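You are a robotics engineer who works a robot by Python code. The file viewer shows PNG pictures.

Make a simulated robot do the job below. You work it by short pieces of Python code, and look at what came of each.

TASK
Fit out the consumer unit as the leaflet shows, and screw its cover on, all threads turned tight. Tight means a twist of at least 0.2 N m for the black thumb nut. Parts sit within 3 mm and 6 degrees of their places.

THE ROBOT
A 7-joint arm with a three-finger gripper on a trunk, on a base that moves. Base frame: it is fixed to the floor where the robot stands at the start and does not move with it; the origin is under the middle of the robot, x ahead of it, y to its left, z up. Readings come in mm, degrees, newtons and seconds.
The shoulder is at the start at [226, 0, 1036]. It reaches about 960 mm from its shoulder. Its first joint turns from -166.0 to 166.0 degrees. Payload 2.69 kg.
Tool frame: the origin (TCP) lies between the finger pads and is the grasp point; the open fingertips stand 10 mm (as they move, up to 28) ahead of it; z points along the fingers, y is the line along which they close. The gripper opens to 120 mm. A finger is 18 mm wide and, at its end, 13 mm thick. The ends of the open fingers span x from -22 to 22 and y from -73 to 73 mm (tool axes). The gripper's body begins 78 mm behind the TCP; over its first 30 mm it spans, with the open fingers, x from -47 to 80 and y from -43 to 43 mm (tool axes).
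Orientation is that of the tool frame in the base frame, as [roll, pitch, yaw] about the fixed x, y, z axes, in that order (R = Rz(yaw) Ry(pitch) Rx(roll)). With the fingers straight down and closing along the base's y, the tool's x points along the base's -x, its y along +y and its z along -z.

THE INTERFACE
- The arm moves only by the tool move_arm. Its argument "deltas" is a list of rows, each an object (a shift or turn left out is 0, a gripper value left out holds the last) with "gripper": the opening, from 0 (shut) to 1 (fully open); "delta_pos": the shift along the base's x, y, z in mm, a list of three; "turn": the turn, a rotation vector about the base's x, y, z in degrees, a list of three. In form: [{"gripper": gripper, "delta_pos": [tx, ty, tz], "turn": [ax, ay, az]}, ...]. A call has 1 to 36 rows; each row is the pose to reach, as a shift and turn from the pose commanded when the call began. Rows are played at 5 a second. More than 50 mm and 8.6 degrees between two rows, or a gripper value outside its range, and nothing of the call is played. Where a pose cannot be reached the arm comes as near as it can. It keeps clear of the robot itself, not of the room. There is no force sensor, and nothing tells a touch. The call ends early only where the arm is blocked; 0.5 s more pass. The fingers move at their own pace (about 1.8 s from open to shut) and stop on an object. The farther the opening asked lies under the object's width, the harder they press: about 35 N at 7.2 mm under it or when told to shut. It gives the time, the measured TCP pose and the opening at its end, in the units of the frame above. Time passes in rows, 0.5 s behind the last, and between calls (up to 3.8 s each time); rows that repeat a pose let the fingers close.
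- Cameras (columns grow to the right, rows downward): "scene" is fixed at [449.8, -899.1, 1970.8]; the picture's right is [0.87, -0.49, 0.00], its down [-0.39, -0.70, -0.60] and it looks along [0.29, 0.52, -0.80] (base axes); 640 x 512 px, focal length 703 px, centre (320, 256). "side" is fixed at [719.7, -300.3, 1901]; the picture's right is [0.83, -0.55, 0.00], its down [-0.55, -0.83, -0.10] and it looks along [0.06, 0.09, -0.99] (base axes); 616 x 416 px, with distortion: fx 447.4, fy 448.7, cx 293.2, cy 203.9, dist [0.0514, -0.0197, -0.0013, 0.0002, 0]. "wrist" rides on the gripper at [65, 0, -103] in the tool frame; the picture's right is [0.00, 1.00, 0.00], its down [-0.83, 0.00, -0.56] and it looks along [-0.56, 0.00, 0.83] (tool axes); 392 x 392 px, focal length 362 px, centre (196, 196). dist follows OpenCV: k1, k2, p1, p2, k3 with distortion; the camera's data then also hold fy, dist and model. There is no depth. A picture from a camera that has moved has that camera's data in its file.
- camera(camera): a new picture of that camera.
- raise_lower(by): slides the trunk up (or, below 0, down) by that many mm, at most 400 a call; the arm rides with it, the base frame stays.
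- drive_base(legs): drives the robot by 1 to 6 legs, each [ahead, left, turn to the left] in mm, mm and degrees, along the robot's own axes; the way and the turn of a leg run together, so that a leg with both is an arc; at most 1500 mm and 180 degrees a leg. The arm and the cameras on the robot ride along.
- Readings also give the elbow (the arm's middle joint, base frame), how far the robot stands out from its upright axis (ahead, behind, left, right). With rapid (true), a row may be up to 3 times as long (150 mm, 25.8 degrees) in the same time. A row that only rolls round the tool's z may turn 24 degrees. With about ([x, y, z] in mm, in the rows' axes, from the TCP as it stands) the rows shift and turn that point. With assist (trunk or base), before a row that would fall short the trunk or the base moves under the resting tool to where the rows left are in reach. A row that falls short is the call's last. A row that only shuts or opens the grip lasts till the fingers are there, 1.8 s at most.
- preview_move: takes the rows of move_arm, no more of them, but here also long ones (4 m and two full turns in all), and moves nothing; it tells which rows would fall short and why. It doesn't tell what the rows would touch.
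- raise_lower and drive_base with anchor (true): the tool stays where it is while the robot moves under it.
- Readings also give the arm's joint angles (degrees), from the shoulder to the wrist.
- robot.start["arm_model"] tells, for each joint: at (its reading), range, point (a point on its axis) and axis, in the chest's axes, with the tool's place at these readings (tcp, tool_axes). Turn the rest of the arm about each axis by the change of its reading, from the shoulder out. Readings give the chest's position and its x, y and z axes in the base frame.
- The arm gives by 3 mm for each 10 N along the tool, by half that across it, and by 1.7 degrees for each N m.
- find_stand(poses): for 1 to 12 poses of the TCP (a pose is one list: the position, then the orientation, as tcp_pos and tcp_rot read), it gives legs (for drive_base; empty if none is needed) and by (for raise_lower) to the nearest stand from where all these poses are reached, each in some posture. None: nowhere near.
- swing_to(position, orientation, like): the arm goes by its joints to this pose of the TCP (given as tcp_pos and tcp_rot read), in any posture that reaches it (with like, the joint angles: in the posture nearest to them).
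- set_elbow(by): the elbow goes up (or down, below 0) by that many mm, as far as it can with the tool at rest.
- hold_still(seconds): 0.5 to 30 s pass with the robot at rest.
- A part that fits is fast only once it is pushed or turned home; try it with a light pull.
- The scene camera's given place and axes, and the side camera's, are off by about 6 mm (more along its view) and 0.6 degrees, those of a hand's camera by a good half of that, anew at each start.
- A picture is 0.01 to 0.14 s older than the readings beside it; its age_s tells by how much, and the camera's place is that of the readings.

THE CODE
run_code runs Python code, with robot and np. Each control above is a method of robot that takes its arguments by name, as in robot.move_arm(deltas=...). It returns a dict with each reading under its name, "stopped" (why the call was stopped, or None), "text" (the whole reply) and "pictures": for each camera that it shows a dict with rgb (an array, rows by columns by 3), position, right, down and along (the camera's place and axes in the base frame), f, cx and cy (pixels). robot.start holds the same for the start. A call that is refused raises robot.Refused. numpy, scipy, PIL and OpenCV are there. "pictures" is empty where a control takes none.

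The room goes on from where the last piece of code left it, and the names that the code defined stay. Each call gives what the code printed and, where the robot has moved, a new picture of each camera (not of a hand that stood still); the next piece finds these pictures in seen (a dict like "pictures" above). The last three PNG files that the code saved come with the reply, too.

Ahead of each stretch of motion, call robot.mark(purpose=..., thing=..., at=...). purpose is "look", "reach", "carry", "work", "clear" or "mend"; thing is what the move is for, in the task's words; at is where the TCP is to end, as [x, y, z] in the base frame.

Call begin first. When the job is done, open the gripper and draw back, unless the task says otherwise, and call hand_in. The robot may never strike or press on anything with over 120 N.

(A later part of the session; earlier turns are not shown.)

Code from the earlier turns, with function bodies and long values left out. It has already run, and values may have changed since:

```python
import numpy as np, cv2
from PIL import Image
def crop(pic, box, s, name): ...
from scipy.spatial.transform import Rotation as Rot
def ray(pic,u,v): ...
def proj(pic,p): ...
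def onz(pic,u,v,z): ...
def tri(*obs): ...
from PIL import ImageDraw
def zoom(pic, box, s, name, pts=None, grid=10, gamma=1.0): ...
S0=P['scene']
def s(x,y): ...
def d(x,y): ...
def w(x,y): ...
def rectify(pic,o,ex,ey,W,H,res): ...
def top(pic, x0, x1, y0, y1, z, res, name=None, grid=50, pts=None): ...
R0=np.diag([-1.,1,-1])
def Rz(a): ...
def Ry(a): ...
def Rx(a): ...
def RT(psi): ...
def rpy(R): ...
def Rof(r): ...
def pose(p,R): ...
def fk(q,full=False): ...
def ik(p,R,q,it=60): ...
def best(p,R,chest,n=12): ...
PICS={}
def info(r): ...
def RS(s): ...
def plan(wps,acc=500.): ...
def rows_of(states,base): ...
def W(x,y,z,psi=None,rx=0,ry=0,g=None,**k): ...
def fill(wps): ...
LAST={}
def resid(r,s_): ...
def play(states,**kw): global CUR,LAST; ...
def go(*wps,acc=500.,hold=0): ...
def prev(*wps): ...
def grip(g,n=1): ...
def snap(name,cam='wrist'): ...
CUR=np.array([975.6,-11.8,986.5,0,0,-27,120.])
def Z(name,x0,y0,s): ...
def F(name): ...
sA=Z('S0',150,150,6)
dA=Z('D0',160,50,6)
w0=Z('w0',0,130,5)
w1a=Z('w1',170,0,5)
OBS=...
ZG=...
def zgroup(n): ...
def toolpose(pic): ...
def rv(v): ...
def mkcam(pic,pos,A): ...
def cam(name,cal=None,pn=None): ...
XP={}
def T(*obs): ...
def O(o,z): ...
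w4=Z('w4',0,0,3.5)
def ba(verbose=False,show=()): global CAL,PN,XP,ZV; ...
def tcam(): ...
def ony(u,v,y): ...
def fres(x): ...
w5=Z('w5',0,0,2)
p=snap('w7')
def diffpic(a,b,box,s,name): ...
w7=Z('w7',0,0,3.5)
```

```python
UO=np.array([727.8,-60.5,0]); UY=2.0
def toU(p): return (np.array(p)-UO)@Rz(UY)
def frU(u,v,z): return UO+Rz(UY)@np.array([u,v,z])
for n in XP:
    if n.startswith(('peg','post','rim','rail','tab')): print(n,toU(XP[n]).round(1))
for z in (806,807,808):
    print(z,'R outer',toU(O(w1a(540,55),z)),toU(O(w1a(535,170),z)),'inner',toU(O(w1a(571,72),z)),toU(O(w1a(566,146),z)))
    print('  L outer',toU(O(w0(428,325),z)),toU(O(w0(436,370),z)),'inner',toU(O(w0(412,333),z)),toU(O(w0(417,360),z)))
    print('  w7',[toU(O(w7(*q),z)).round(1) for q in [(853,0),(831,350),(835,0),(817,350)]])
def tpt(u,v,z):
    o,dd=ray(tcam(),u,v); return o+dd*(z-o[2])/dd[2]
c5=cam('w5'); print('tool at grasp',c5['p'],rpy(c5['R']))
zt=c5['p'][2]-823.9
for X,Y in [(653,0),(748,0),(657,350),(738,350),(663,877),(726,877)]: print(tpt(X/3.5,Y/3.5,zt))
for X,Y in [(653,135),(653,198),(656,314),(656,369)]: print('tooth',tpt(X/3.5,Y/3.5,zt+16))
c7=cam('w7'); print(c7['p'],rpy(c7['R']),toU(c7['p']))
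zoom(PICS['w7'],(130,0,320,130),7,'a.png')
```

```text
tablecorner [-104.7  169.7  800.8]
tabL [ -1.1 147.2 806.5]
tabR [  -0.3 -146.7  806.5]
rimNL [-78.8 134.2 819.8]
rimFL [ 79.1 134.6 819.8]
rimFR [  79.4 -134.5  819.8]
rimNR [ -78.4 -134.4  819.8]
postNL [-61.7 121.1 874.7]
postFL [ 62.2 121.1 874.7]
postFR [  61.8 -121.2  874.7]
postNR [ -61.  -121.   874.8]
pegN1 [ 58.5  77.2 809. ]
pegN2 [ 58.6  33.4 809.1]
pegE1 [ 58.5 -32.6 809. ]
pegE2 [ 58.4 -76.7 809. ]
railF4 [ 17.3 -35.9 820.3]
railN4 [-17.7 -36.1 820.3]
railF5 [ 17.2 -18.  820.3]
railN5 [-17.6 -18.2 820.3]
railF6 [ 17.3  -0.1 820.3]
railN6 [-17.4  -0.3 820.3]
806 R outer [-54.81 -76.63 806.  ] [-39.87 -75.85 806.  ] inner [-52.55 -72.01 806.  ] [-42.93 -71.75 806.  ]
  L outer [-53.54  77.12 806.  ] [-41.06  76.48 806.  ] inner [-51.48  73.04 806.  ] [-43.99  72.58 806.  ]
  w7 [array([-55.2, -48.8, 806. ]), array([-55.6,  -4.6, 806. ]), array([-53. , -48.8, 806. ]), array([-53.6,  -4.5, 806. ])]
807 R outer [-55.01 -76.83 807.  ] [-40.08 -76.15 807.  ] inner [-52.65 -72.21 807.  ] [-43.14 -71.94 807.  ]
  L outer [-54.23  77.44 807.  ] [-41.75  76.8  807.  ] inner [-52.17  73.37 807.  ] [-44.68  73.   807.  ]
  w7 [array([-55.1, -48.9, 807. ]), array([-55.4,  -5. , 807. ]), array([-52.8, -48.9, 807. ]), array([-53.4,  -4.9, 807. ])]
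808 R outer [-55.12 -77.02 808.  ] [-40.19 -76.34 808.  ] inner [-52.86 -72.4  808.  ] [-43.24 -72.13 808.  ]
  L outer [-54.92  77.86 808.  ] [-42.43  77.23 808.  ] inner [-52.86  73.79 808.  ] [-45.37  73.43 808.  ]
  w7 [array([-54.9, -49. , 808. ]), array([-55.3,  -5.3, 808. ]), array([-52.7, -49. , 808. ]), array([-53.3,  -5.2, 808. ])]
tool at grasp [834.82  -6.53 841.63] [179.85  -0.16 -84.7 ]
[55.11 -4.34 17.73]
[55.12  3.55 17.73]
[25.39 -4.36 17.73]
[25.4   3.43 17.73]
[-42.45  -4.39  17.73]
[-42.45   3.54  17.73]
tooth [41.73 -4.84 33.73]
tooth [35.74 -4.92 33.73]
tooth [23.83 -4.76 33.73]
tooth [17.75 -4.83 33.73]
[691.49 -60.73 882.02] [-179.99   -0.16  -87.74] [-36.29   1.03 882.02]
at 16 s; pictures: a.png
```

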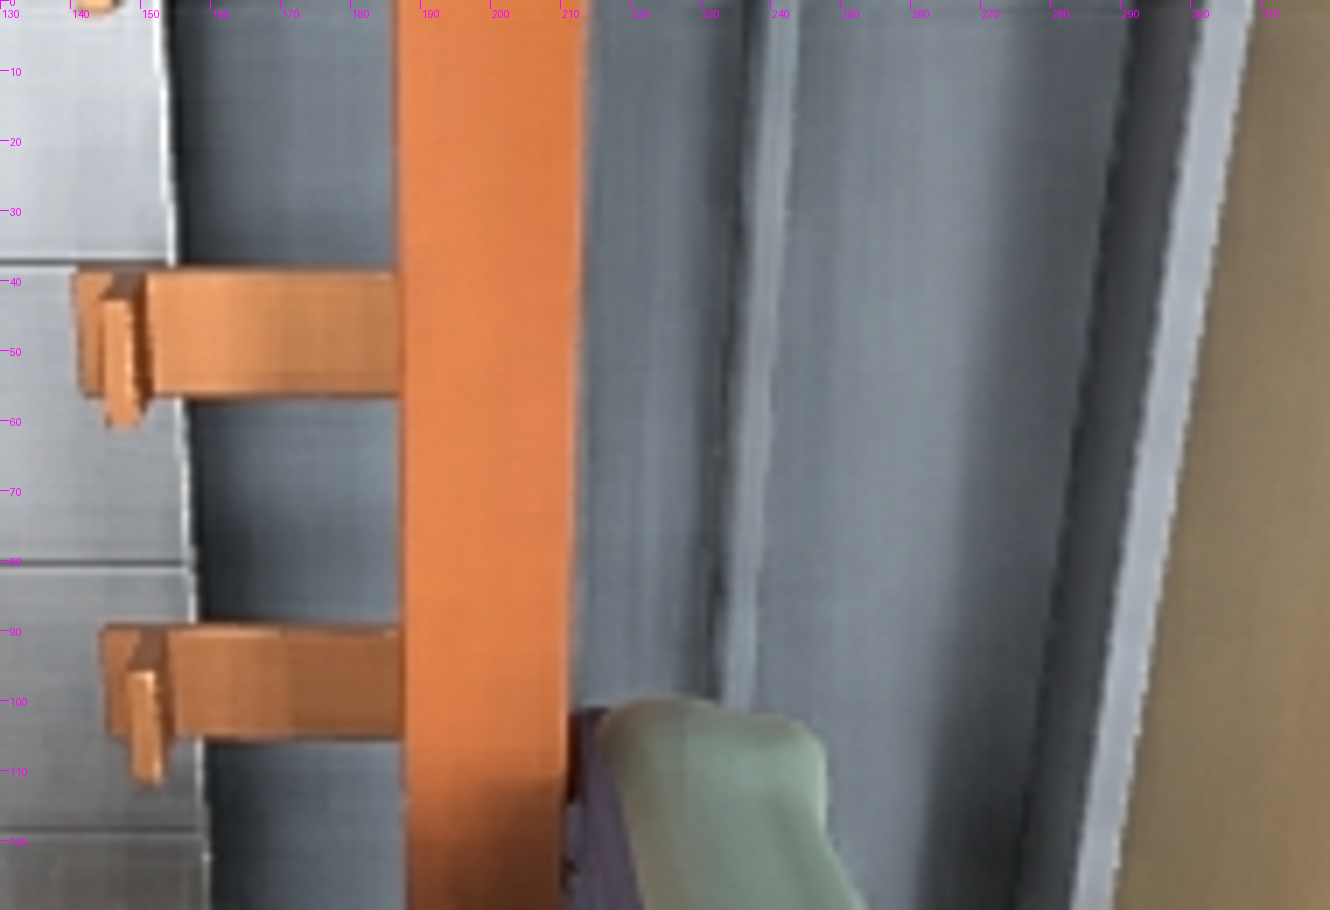

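```python
from scipy.ndimage import map_coordinates, gaussian_filter1d
def box(x0,x1,y0,y1,z0,z1): return np.array([[x0,y0,z0],[x1,y1,z1]],float)
def box_edges(b):
    E=[]
    for ax in range(3):
        o=[a for a in range(3) if a!=ax]
        for i in (0,1):
            for j in (0,1):
                p=np.zeros((2,3)); p[:,ax]=b[:,ax]; p[:,o[0]]=b[i,o[0]]; p[:,o[1]]=b[j,o[1]]; E.append((p[0],p[1],'edge'))
    return E
def hidden(o,pts,boxes,eps=0.15):
    h=np.zeros(len(pts),bool); d_=pts-o; d_=np.where(np.abs(d_)<1e-9,1e-9,d_)
    for b in boxes:
        t0=(b[0]+eps-o)/d_; t1=(b[1]-eps-o)/d_
        tn=np.minimum(t0,t1).max(1); tf=np.maximum(t0,t1).min(1)
        h|=(tn<tf)&(tn<1)&(tf>0)
    return h
def tipz(o): return 9.3+np.sqrt(max(57**2-(o/2-17)**2,0))-np.sqrt(57**2-43**2)-1.8*(1-o/120)**0.5
def fingermask(o,pad=2):
    m=np.zeros((392,392),np.uint8); c=tcam(); t=tipz(o)
    def cs(b): return np.array([[b[i,0],b[j,1],b[k,2]] for i in(0,1) for j in(0,1) for k in(0,1)])
    for sg,xw in((-1,10),(1,23)):
        A=cs(box(-xw,xw,sg*(o/2-.3),sg*(o/2+14),t-52,t)); B=cs(box(-xw-2,xw+2,sg*(o/2+1),sg*(o/2+22),t-70,t-48)); C=cs(box(-xw-2,xw+2,sg*13,sg*36,-76,-74))
        for Q in (A,B,np.r_[B,C]):
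            Q=Q[(Q-c['position'])@c['along']>10]
            cv2.fillConvexPoly(m,cv2.convexHull(np.round(proj(c,Q)).astype(np.int32)),1)
    return cv2.dilate(m,np.ones((2*pad+1,)*2,np.uint8))>0
def sample_edges(c,segs,R,t,occl=(),mask=None,step=3,self_boxes=()):
    out=[]; Hh,Ww=c['rgb'].shape[:2]
    for k,(a,b,ty) in enumerate(segs):
        A=R@a+t;B=R@b+t
        if min((A-c['position'])@c['along'],(B-c['position'])@c['along'])<15: continue
        L=np.linalg.norm(np.diff(proj(c,[A,B]),axis=0)); n=int(min(L/step,80))
        if L<3: continue
        n=max(n,1); f_=(np.arange(n)+.5)/n; mg=min(0.3,1.5/L); f_=mg+f_*(1-2*mg)
        pl=a+(b-a)*f_[:,None]; pw=pl@R.T+t
        vis=~hidden(R.T@(c['position']-t),pl,self_boxes)
        for (Ro,to,bx) in occl: vis&=~hidden(Ro.T@(c['position']-to),(pw-to)@Ro,bx)
        uv=proj(c,pw); tg=proj(c,pw+(B-A)*1e-3)-uv; tg/=np.linalg.norm(tg,axis=1)[:,None]
        vis&=(uv[:,0]>3)&(uv[:,0]<Ww-3)&(uv[:,1]>3)&(uv[:,1]<Hh-3)
        for i in np.where(vis)[0]:
            if mask is not None and mask[int(uv[i,1]),int(uv[i,0])]: continue
            out.append((k,pl[i],uv[i],tg[i],ty))
    return out
def measure(c,smp,rad):
    im=c['rgb'].astype(float); ss=np.arange(-rad-2,rad+2.01,0.25); res=[]
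    if not smp: return res
    uv=np.array([s_[2] for s_ in smp]); tg=np.array([s_[3] for s_ in smp]); nr=np.stack([-tg[:,1],tg[:,0]],1)
    pr=0
    for tt in(-1,0,1):
        q=uv[:,None,:]+nr[:,None,:]*ss[None,:,None]+tt*tg[:,None,:]-.5
        pr=pr+np.stack([map_coordinates(im[...,ch],[q[...,1],q[...,0]],order=1,mode='nearest') for ch in range(3)],-1)/3
    g=np.linalg.norm(gaussian_filter1d(pr,2.5,axis=1,order=1),axis=2)*4
    dk=gaussian_filter1d(pr.mean(2),3.5,axis=1,order=2)*16*2
    for i,s_ in enumerate(smp):
        r_=g[i] if s_[4]=='edge' else (dk[i] if s_[4]=='dark' else -dk[i])
        pk=np.where((r_[1:-1]>r_[:-2])&(r_[1:-1]>=r_[2:])&(np.abs(ss[1:-1])<=rad)&(r_[1:-1]>5))[0]+1
        if not len(pk): continue
        j=pk[np.argmax(np.sqrt(r_[pk])*np.exp(-.5*(ss[pk]/(rad*0.8))**2))]
        dj=0.5*(r_[j-1]-r_[j+1])/(r_[j-1]-2*r_[j]+r_[j+1])
        res.append((s_[0],s_[1],uv[i]+nr[i]*(ss[j]+dj*.25),nr[i],r_[j]))
    return res
def fitpose(views,model,R,t,prior=(3,3,1,.2,.2,2),rads=(6,4,2.5,1.5,1.5),occl=(),step=3,quiet=False):
    """views: list of (cam, mask). correction: shift in world axes, rotation about the model's origin"""
    x=np.zeros(6); prior=np.array(prior,float); t=np.array(t,float)
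    for rad in rads:
        Rk=rv(x[3:])@R; tk=t+x[:3]
        ms=[(c,measure(c,sample_edges(c,model['e'],Rk,tk,occl,m,step,model['b']),rad)) for c,m in views]
        ms=[(c,np.array([q[1] for q in m]),np.array([q[2] for q in m]),np.array([q[3] for q in m])) for c,m in ms if m]
        def rs(x): return np.concatenate([((proj(c,pl@(rv(x[3:])@R).T+t+x[:3])-uv)*nr).sum(1) for c,pl,uv,nr in ms])
        for it in range(5):
            r0=rs(x); J=np.stack([(rs(x+np.eye(6)[j]*1e-3)-r0)/1e-3 for j in range(6)],1)
            wt=1/(1+(r0/max(0.5,rad*0.3))**2)**2/0.7**2
            H=J.T@(J*wt[:,None])+np.diag(1/prior**2); x=x-np.linalg.solve(H,J.T@(wt*r0)+x/prior**2)
    r0=rs(x)
    if not quiet: print('fit dx',x,'sd',np.sqrt(np.diag(np.linalg.inv(H))),'n',len(r0),'inl',int((np.abs(r0)<.7).sum()),'med %.2f'%np.median(np.abs(r0)))
    return rv(x[3:])@R,t+x[:3]
def overlay(c,items,name=None,s=3,box_=None,mask=None,gamma=1.0):
    Hh,Ww=c['rgb'].shape[:2]; box_=box_ or (0,0,Ww,Hh)
    a=(255*(c['rgb']/255.)**gamma).astype(np.uint8)
    im=Image.fromarray(a).crop(box_); im=im.resize((int(im.width*s),int(im.height*s)),Image.BICUBIC); dr=ImageDraw.Draw(im)
    cols=[(255,0,0),(0,255,0),(255,0,255),(0,255,255),(255,255,0)]
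    for i,(model,R,t) in enumerate(items):
        oc=[(R2,t2,m2['b']) for j,(m2,R2,t2) in enumerate(items) if j!=i]
        for q in sample_edges(c,model['e'],R,np.array(t,float),oc,mask,max(1,7/s),model['b']):
            X,Y=(q[2]-box_[:2])*s; dr.ellipse([X-.8,Y-.8,X+.8,Y+.8],fill=cols[i%5])
    if name: im.save(name)
    return im
def seg(a,b,ty='edge'): return (np.array(a,float),np.array(b,float),ty)
ZF,ZR,ZT=804.1,820.3,800.9
UN={'e':[],'b':[box(-17.5,17.5,-108,108,ZR-1,ZR),box(-18,18,108.5,112.5,ZF,ZR+10),box(-18,18,-112.5,-108.5,ZF,ZR+10)]}
for k in range(-6,7):
    UN['e'].append(seg((22,18*k,ZF),(45.5,18*k,ZF),'dark'))
for sg in(-1,1):
    UN['e']+=[seg((sg*17.5,-108,ZR),(sg*17.5,108,ZR)),seg((sg*79.2,-134.5,819.8),(sg*79.2,134.5,819.8)),seg((-79,sg*134.5,819.8),(79,sg*134.5,819.8))]
    for s2 in(-1,1): UN['b'].append(box(sg*61.8-5,sg*61.8+5,s2*121-5,s2*121+5,ZF,860))
def mk(boxes,extra=(),skip=None):
    e=[x for b in boxes for x in box_edges(b)]
    if skip: e=[x for x in e if not skip(x)]
    return {'e':e+list(extra),'b':list(boxes)}
BUS=mk([box(-4,4,-72,72,0,23)])
def held(c,Rr,tr): return c['R']@Rr, c['p']+c['R']@np.array(tr)
def locate(name,occl=(),model=None,prior=(1.2,1.2,.8,.08,.08,.15),rads=(5,3,2,1.5)):
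    """fit the unit in this picture, and put the difference on the picture's pose"""
    c=cam(name); m=fingermask(PICS[name]['open'])
    R,t=fitpose([(c,m)],model or UN,Rz(UY),np.zeros(3)+UO,prior,rads,occl)
    return R,t
c7=cam('w7'); m7=fingermask(8.1)
Rb=R0.T@Rz(-90); tb=np.array([29.7,-0.42,40.7])
im=overlay(c7,[(UN,Rz(UY),UO),(BUS,*held(c7,Rb,tb))],'a.png',mask=m7)
print([round(tipz(o),1) for o in (0,8,22,45,80,120)])
```

```text
[np.float64(24.5), np.float64(25.6), np.float64(26.9), np.float64(27.2), np.float64(23.0), np.float64(9.3)]
at 16 s; pictures: a.png
```

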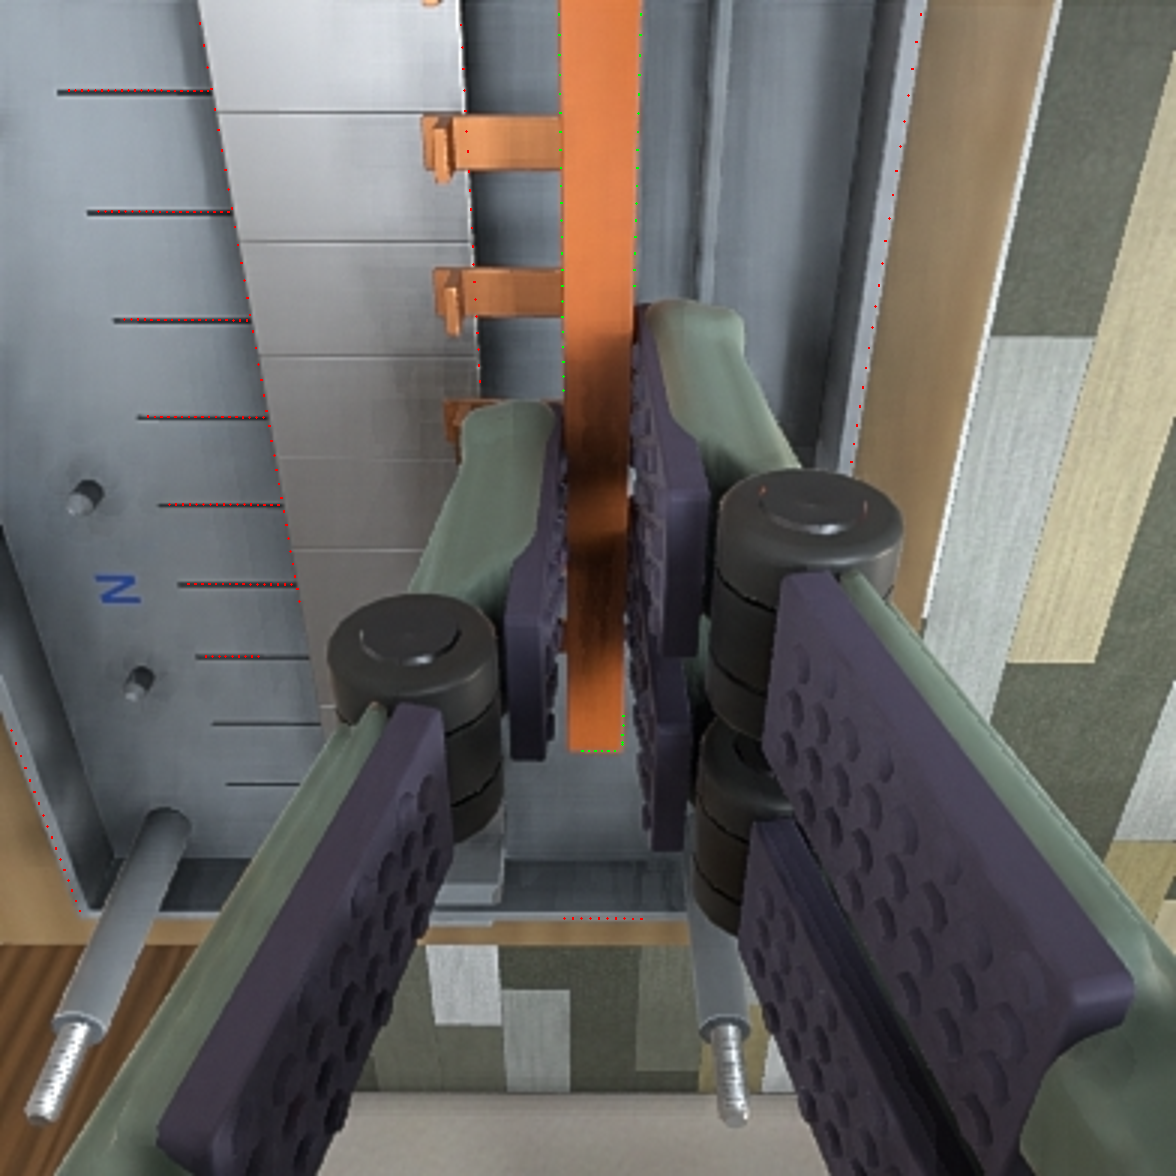

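```python
UN['e']=[e for e in UN['e'] if e[0][2]!=819.8]
for sg in(-1,1): UN['e']+=[seg((sg*79.5,-134.5,819.6),(sg*79.5,134.5,819.6)),seg((-79,sg*134.6,819.6),(79,sg*134.6,819.6))]
def toolU(name,occl=(),**k):
    """tool pose in the unit's nominal frame, from the picture"""
    c=cam(name); R,t=locate(name,occl,**k)
    # unit seen at (R,t) about origin z=0: express tool in the unit
    pu=R.T@(c['p']-t); Ru=R.T@c['R']
    e=Rot.from_matrix(Ru@R0.T).as_euler('ZYX',degrees=True)
    print('tool in unit',pu,'psi,ry,rx',e,'| reading',toU(c['p']))
    return pu,Ru
def recenter(model,o): return {'e':[(a-o,b-o,ty) for a,b,ty in model['e']],'b':[b-o for b in model['b']]}
def locate(name,occl=(),model=None,prior=(1.2,1.2,.8,.1,.1,.15),rads=(5,3,2,1.5)):
    c=cam(name); m=fingermask(PICS[name]['open']); o=toU(c['p'])
    R,t=fitpose([(c,m)],recenter(model or UN,o),Rz(UY),c['p'],prior,rads,occl)
    return R,t-R@o
tg=frU(-48.4,29.7,853)-[1.5,2.3,2.0]
r=go(W(tg[0],tg[1],tg[2]+12,91.8,b=10),W(*tg,v=60))
p=snap('w8'); c=cam('w8')
pu,Ru=toolU('w8',[(*held(c,Rb,tb),BUS['b'])])
print('bar bottom centre',pu+Ru@tb)
overlay(c,[(UN,Rz(UY),UO),(BUS,*held(c,Rb,tb))],'a.png',mask=m7)
```

```text
t 17.1 cmd [676.89 -34.81 851.    91.8    0.     0.     0.  ] dp [2.01 0.61 2.3 ] dr [-0.1 -0.   0.4] open 8.1 q [-112.9, 99.7, 77.3, 122.4, 74.8, 95.3, 76.5]
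fit dx [-0.57  0.55  0.03  0.03  0.04  0.12] sd [0.08 0.16 0.13 0.07 0.09 0.07] n 169 inl 161 med 0.13
tool in unit [-49.11  27.6  853.24] psi,ry,rx [90.2   0.1  -0.02] | reading [-49.67  28.17 853.27]
bar bottom centre [-48.58  -2.17 812.59]
at 17 s; pictures: scene, wrist, side, a.png
```

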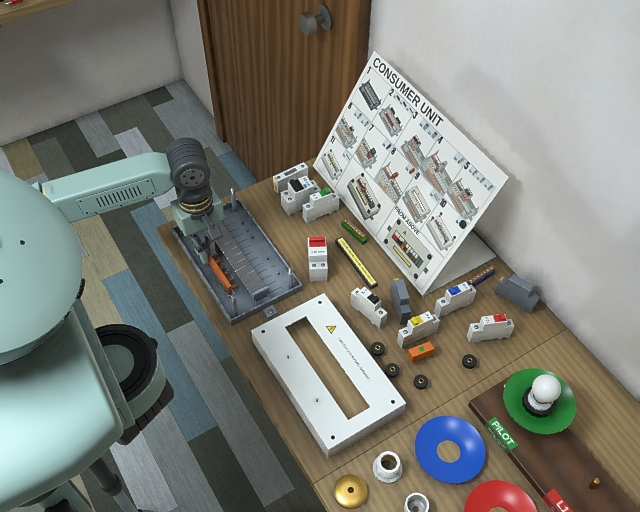

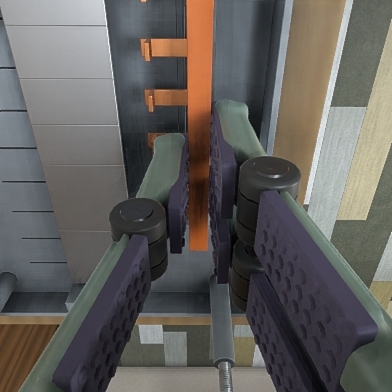

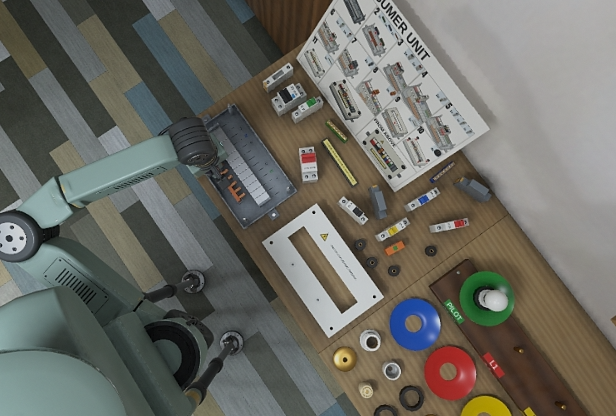

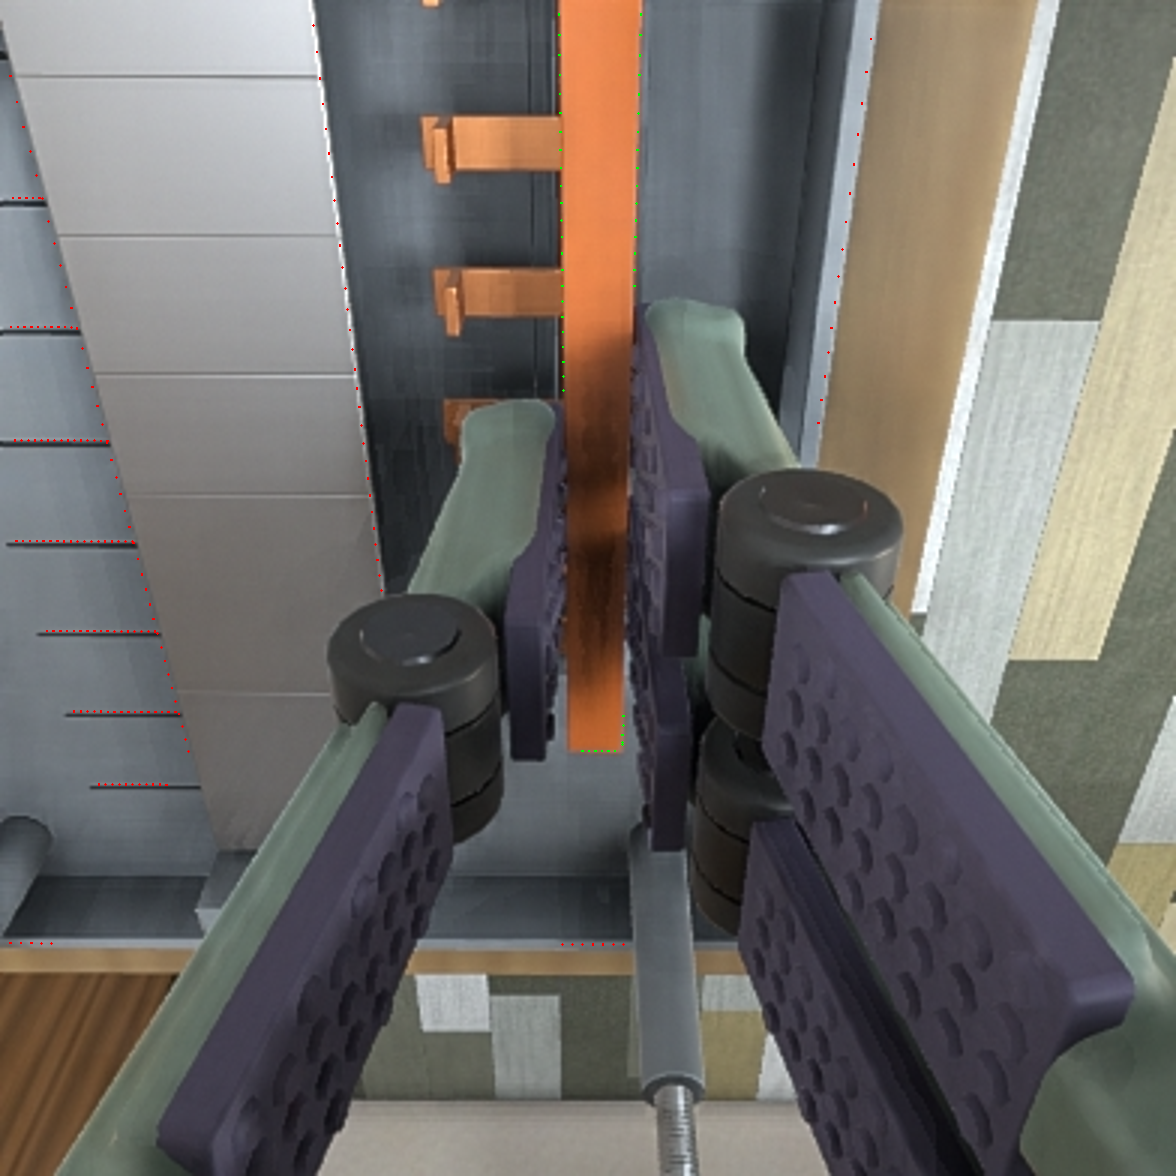

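```python
def rel(du=0,dv=0,dz=0,dpsi=0,g=None,base=None,**k):
    b=CUR if base is None else base
    d_=Rz(UY)@np.array([du,dv,dz]); return W(b[0]+d_[0],b[1]+d_[1],b[2]+d_[2],b[3]+dpsi,b[4],b[5],g,**k)
r=go(rel(0.7,2.2,-4,-0.2,v=20))
p=snap('w9'); c=cam('w9')
pu,Ru=toolU('w9',[(*held(c,Rb,tb),BUS['b'])])
print('bar bottom centre',pu+Ru@tb)
```

```text
t 17.9 cmd [677.52 -32.58 847.    91.6    0.     0.     0.  ] dp [-0.12  0.38  2.4 ] dr [-0.29 -0.21  0.1 ] open 8.1 q [-113.0, 99.2, 77.7, 122.1, 75.3, 95.0, 77.5]
fit dx [-0.23 -0.33 -0.55  0.04  0.05  0.09] sd [0.07 0.17 0.13 0.07 0.09 0.08] n 159 inl 148 med 0.09
tool in unit [-48.9   30.41 849.41] psi,ry,rx [89.69  0.41 -0.28] | reading [-49.13  30.09 848.86]
bar bottom centre [-48.44   0.42 808.92]
at 18 s; pictures: scene, wrist, side
```

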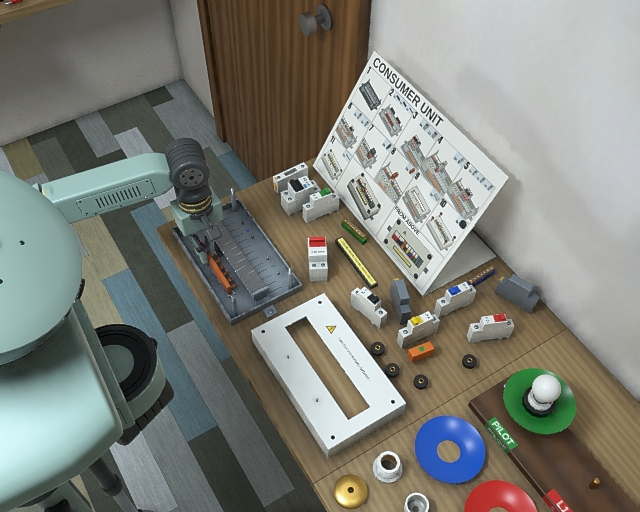

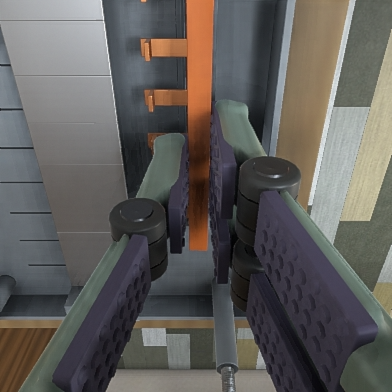

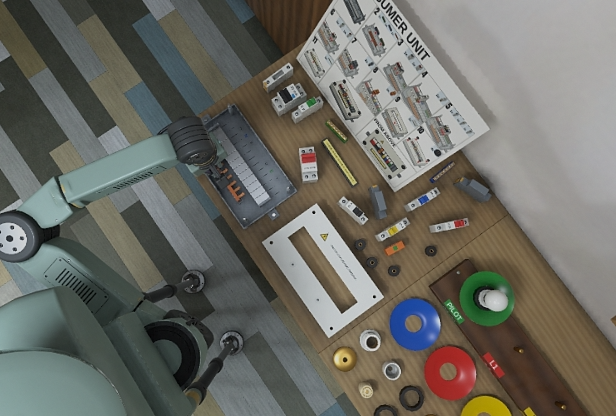

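```python
robot.mark(purpose='work',thing='busbar',at=[678,-32,845])
r=go(rel(0.3,-0.2,-9,0.1,v=15))
p=snap('w10'); c=cam('w10')
pu,Ru=toolU('w10',[(*held(c,Rb,tb),BUS['b'])])
print('bar bottom centre',pu+Ru@tb)
def blink(a,b,box_,s,name):
    im=np.hstack([PICS[n]['rgb'][box_[1]:box_[3],box_[0]:box_[2]] for n in (a,b)])
    Image.fromarray(im).resize((int(im.shape[1]*s),int(im.shape[0]*s)),Image.BICUBIC).save(name)
blink('w9','w10',(110,0,290,280),4,'a.png')
```

```text
t 18.8 cmd [677.82 -32.77 838.    91.7    0.     0.     0.  ] dp [1.08 1.07 7.  ] dr [-0.08 -0.5   0.2 ] open 8.1 q [-113.0, 98.9, 78.2, 122.6, 76.1, 94.5, 77.0]
fit dx [-0.27  1.03 -0.5   0.05  0.07  0.13] sd [0.07 0.17 0.12 0.07 0.09 0.08] n 153 inl 145 med 0.13
tool in unit [-48.06  29.6  845.78] psi,ry,rx [89.94  0.16 -0.59] | reading [-48.29  30.64 845.29]
bar bottom centre [-47.25  -0.21 805.17]
at 19 s; pictures: scene, wrist, side, a.png
```

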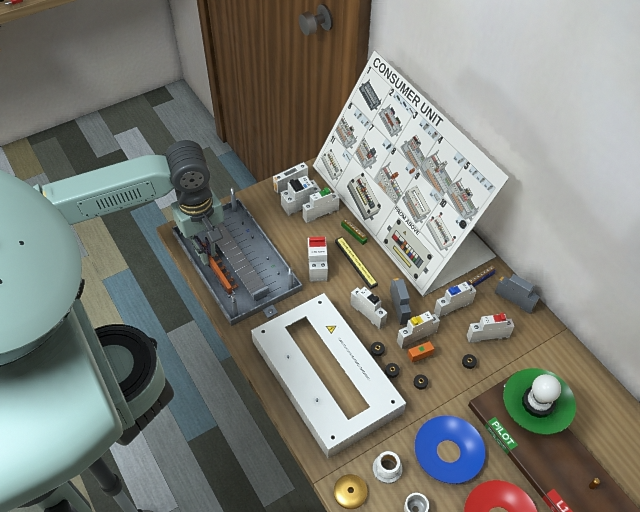

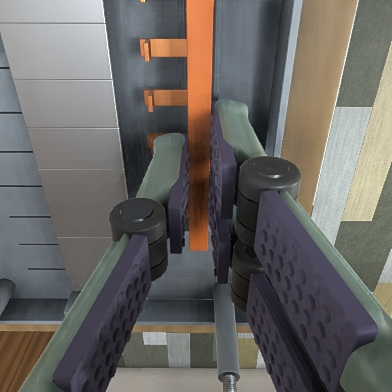

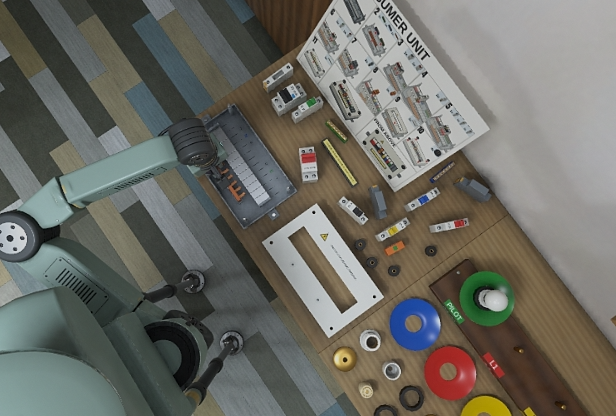

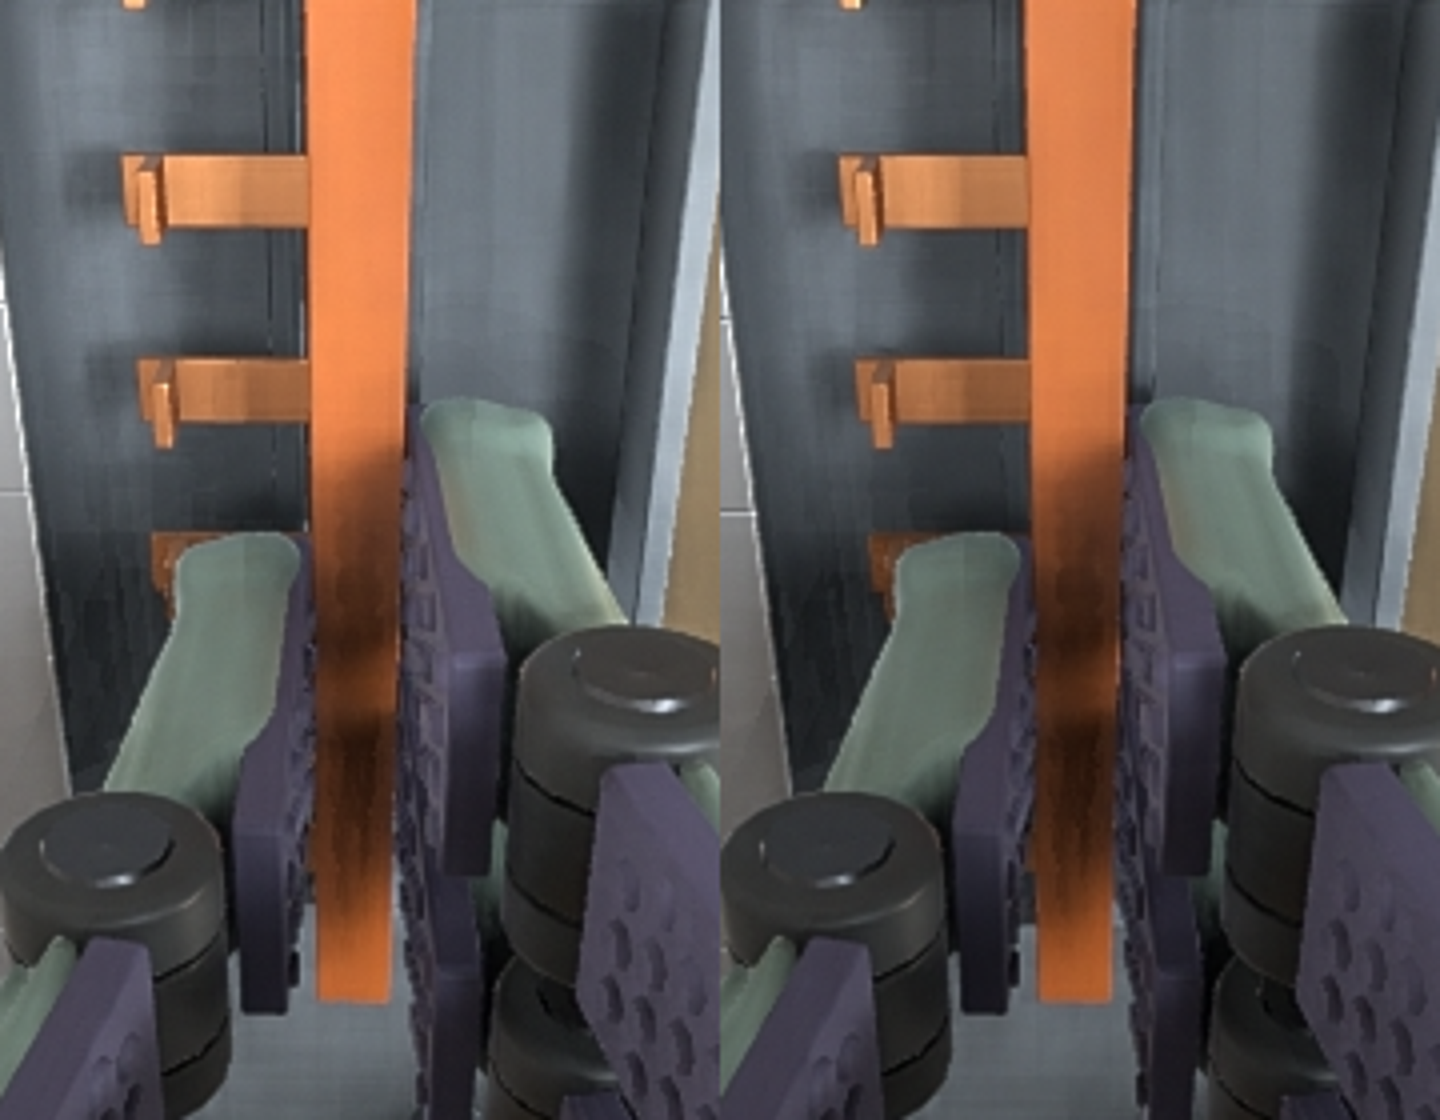

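```python
r=go(rel(0,0,-5,v=15))
p=snap('w11'); c=cam('w11')
pu,Ru=toolU('w11',[(*held(c,Rb,tb),BUS['b'])])
print('bar bottom centre',pu+Ru@tb)
blink('w10','w11',(110,0,290,280),4,'a.png')
```

```text
t 19.4 cmd [677.82 -32.77 833.    91.7    0.     0.     0.  ] dp [ 1.08  0.97 12.  ] dr [-0.08 -0.5   0.2 ] open 8.1 q [-112.8, 98.9, 78.3, 122.5, 76.2, 94.5, 77.0]
fit dx [-0.27  0.98 -0.46  0.02  0.07  0.13] sd [0.07 0.17 0.12 0.07 0.09 0.08] n 153 inl 148 med 0.12
tool in unit [-48.04  29.59 845.77] psi,ry,rx [89.94  0.11 -0.58] | reading [-48.27  30.58 845.31]
bar bottom centre [-47.24  -0.19 805.13]
at 19 s; pictures: scene, wrist, side, a.png
```

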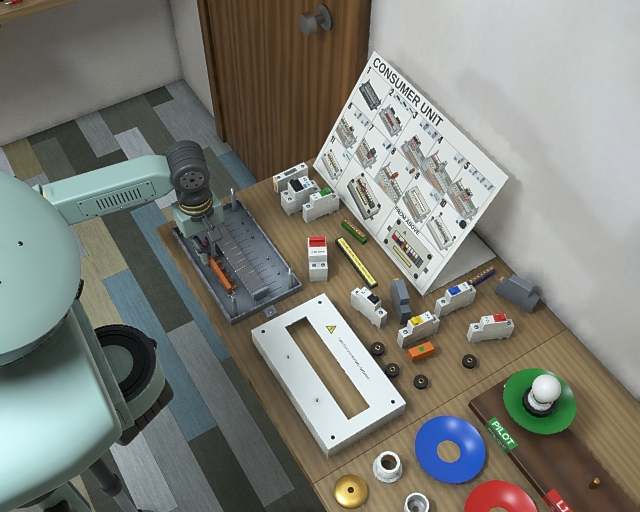

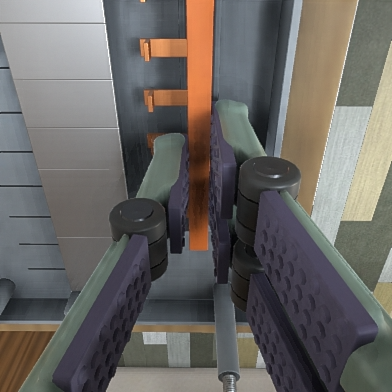

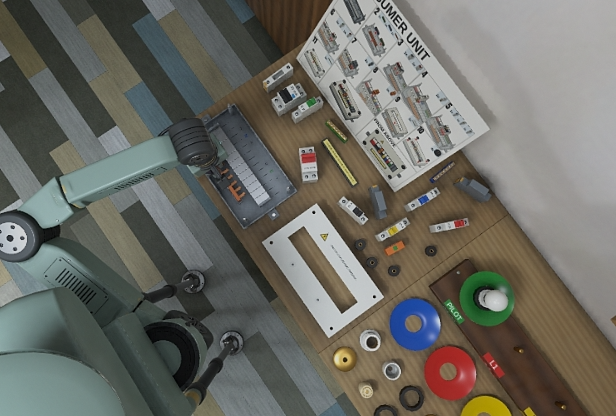

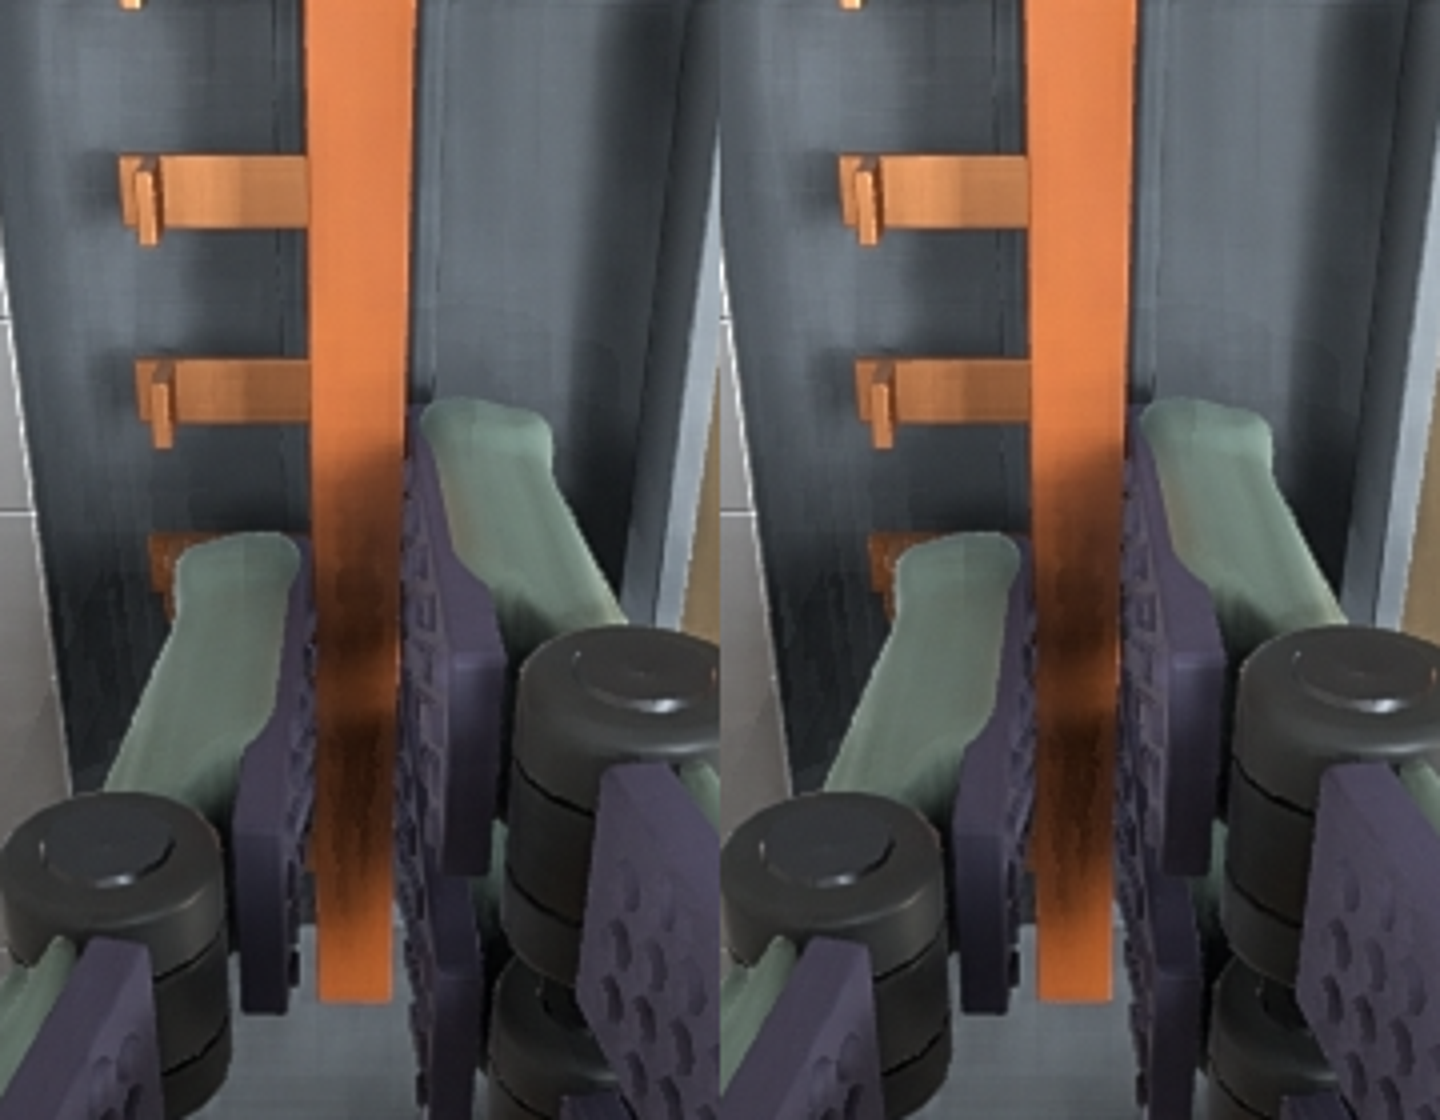

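```python
r=go(rel(0,0,12.5,v=30))
p=snap('w12'); c=cam('w12')
pu,Ru=toolU('w12',[(*held(c,Rb,tb),BUS['b'])])
print('bar bottom centre',pu+Ru@tb)
```

```text
t 20.3 cmd [677.82 -32.77 845.5   91.7    0.     0.     0.  ] dp [ 1.08  0.97 -0.5 ] dr [ 0.01 -0.4   0.2 ] open 8.1 q [-113.0, 99.1, 78.0, 122.7, 76.0, 94.6, 76.9]
fit dx [-0.39  0.53 -1.16  0.    0.07  0.12] sd [0.07 0.17 0.13 0.07 0.09 0.08] n 152 inl 137 med 0.11
tool in unit [-47.96  29.56 845.81] psi,ry,rx [89.94  0.   -0.46] | reading [-48.34  30.1  844.66]
bar bottom centre [-47.25  -0.14 805.12]
at 20 s; pictures: scene, wrist, side
```

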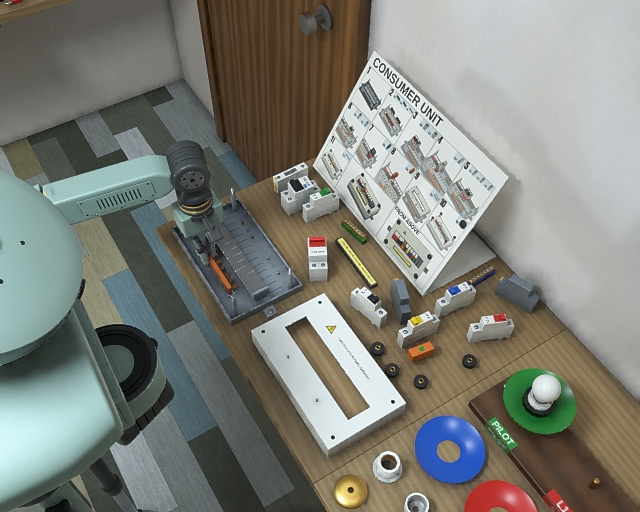

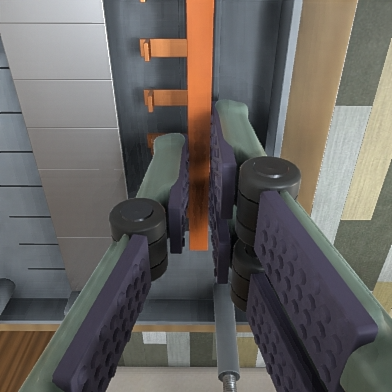

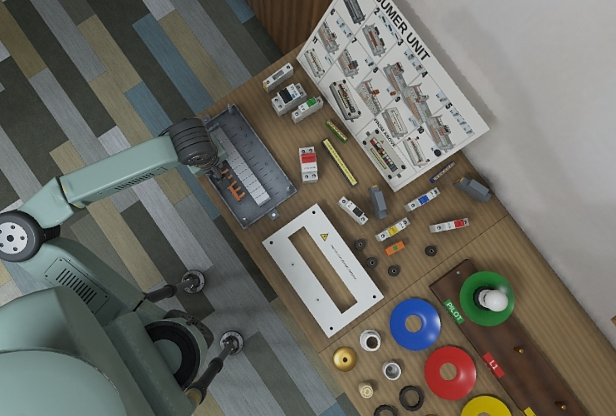

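```python
r=go(rel(0,0,2.5,v=20))
p=snap('w13'); c=cam('w13')
pu,Ru=toolU('w13',[(*held(c,Rb,tb),BUS['b'])])
print('bar bottom centre',pu+Ru@tb)
# green bar from the fixed views and w0/w1
g1=Z('w1',215,280,12); g0=Z('w0',0,330,14)
print(T(g1(193,198),g0(186,292)),T(g1(898,110),g0(745,230)),T(g1(197,308),g0(140,395)),T(g1(925,218),g0(715,345)),T(g1(240,398),g0(145,478)),T(g1(922,316),g0(703,422)))
print(T(g1(297,412),g0(190,490)),T(g1(870,347),g0(650,437)))
```

```text
t 20.7 cmd [677.82 -32.77 848.    91.7    0.     0.     0.  ] dp [ 1.08  0.87 -2.9 ] dr [ 0.11 -0.4   0.2 ] open 8.1 q [-113.0, 99.1, 78.0, 122.8, 76.0, 94.6, 76.8]
fit dx [-0.34  0.47 -1.13  0.    0.06  0.13] sd [0.07 0.17 0.13 0.07 0.09 0.08] n 154 inl 140 med 0.11
tool in unit [-47.97  29.5  845.84] psi,ry,rx [89.93 -0.1  -0.43] | reading [-48.29  29.99 844.71]
bar bottom centre [-47.28  -0.13 805.1 ]
(array([ 978.2, -154.2,  801.4]), [0.2, 0.2]) (array([965.4, -86.8, 801.7]), [0.4, 0.4]) (array([ 979.6, -154.8,  813.4]), [0.1, 0.1]) (array([967.1, -86.6, 814.1]), [1.0, 1.0]) (array([ 982. , -151.3,  822. ]), [0.1, 0.1]) (array([973.4, -87.3, 820. ]), [0.6, 0.6])
(array([ 982.6, -146. ,  823.1]), [0.1, 0.1]) (array([974.3, -92.7, 822. ]), [0.1, 0.1])
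at 21 s; pictures: scene, wrist, side
```

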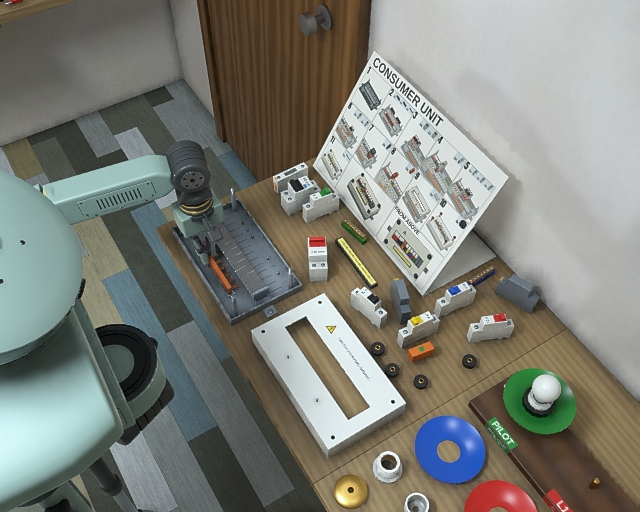

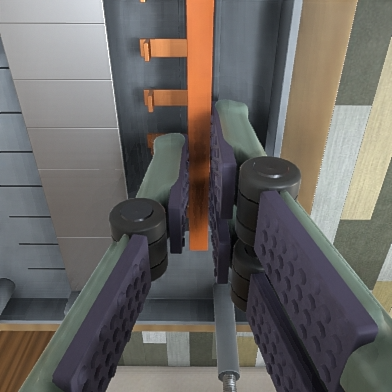

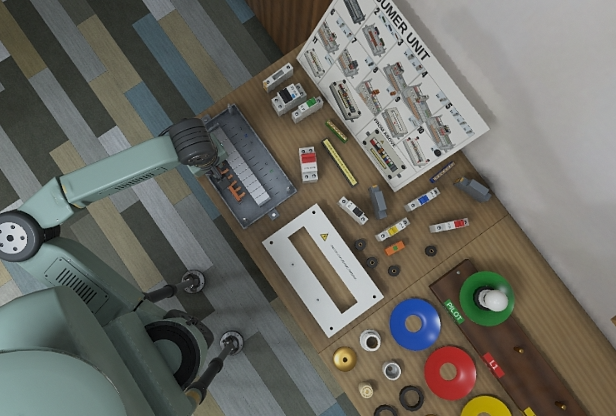

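```python
robot.mark(purpose='clear',thing='busbar',at=[678,-33,880])
r=go(rel(0,0,-2,g=20,v=10),hold=1)
robot.mark(purpose='reach',thing='green earth bar',at=[977,-119,841])
r=go(rel(0,0,60,b=30),W(900,-110,925,98,g=22,b=40),W(979,-128,875,100.7))
p=snap('w14'); c=cam('w14')
zoom(p,(96,20,296,260),5,'a.png')
```

```text
t 21.4 cmd [677.82 -32.77 846.    91.7    0.     0.    20.  ] dp [ 0.68 -1.03  1.7 ] dr [-0.01  0.2   0.3 ] open 20.4 q [-112.6, 99.4, 78.2, 122.5, 75.6, 95.0, 76.6]
t 23.9 cmd [ 979.  -128.   875.   100.7    0.     0.    22. ] dp [2.1 1.5 2. ] dr [-0.14  0.18  0.2 ] open 21.6 q [-60.3, 105.3, 88.8, 76.7, 75.2, 94.6, 62.0]
at 24 s; pictures: scene, wrist, side, a.png
```

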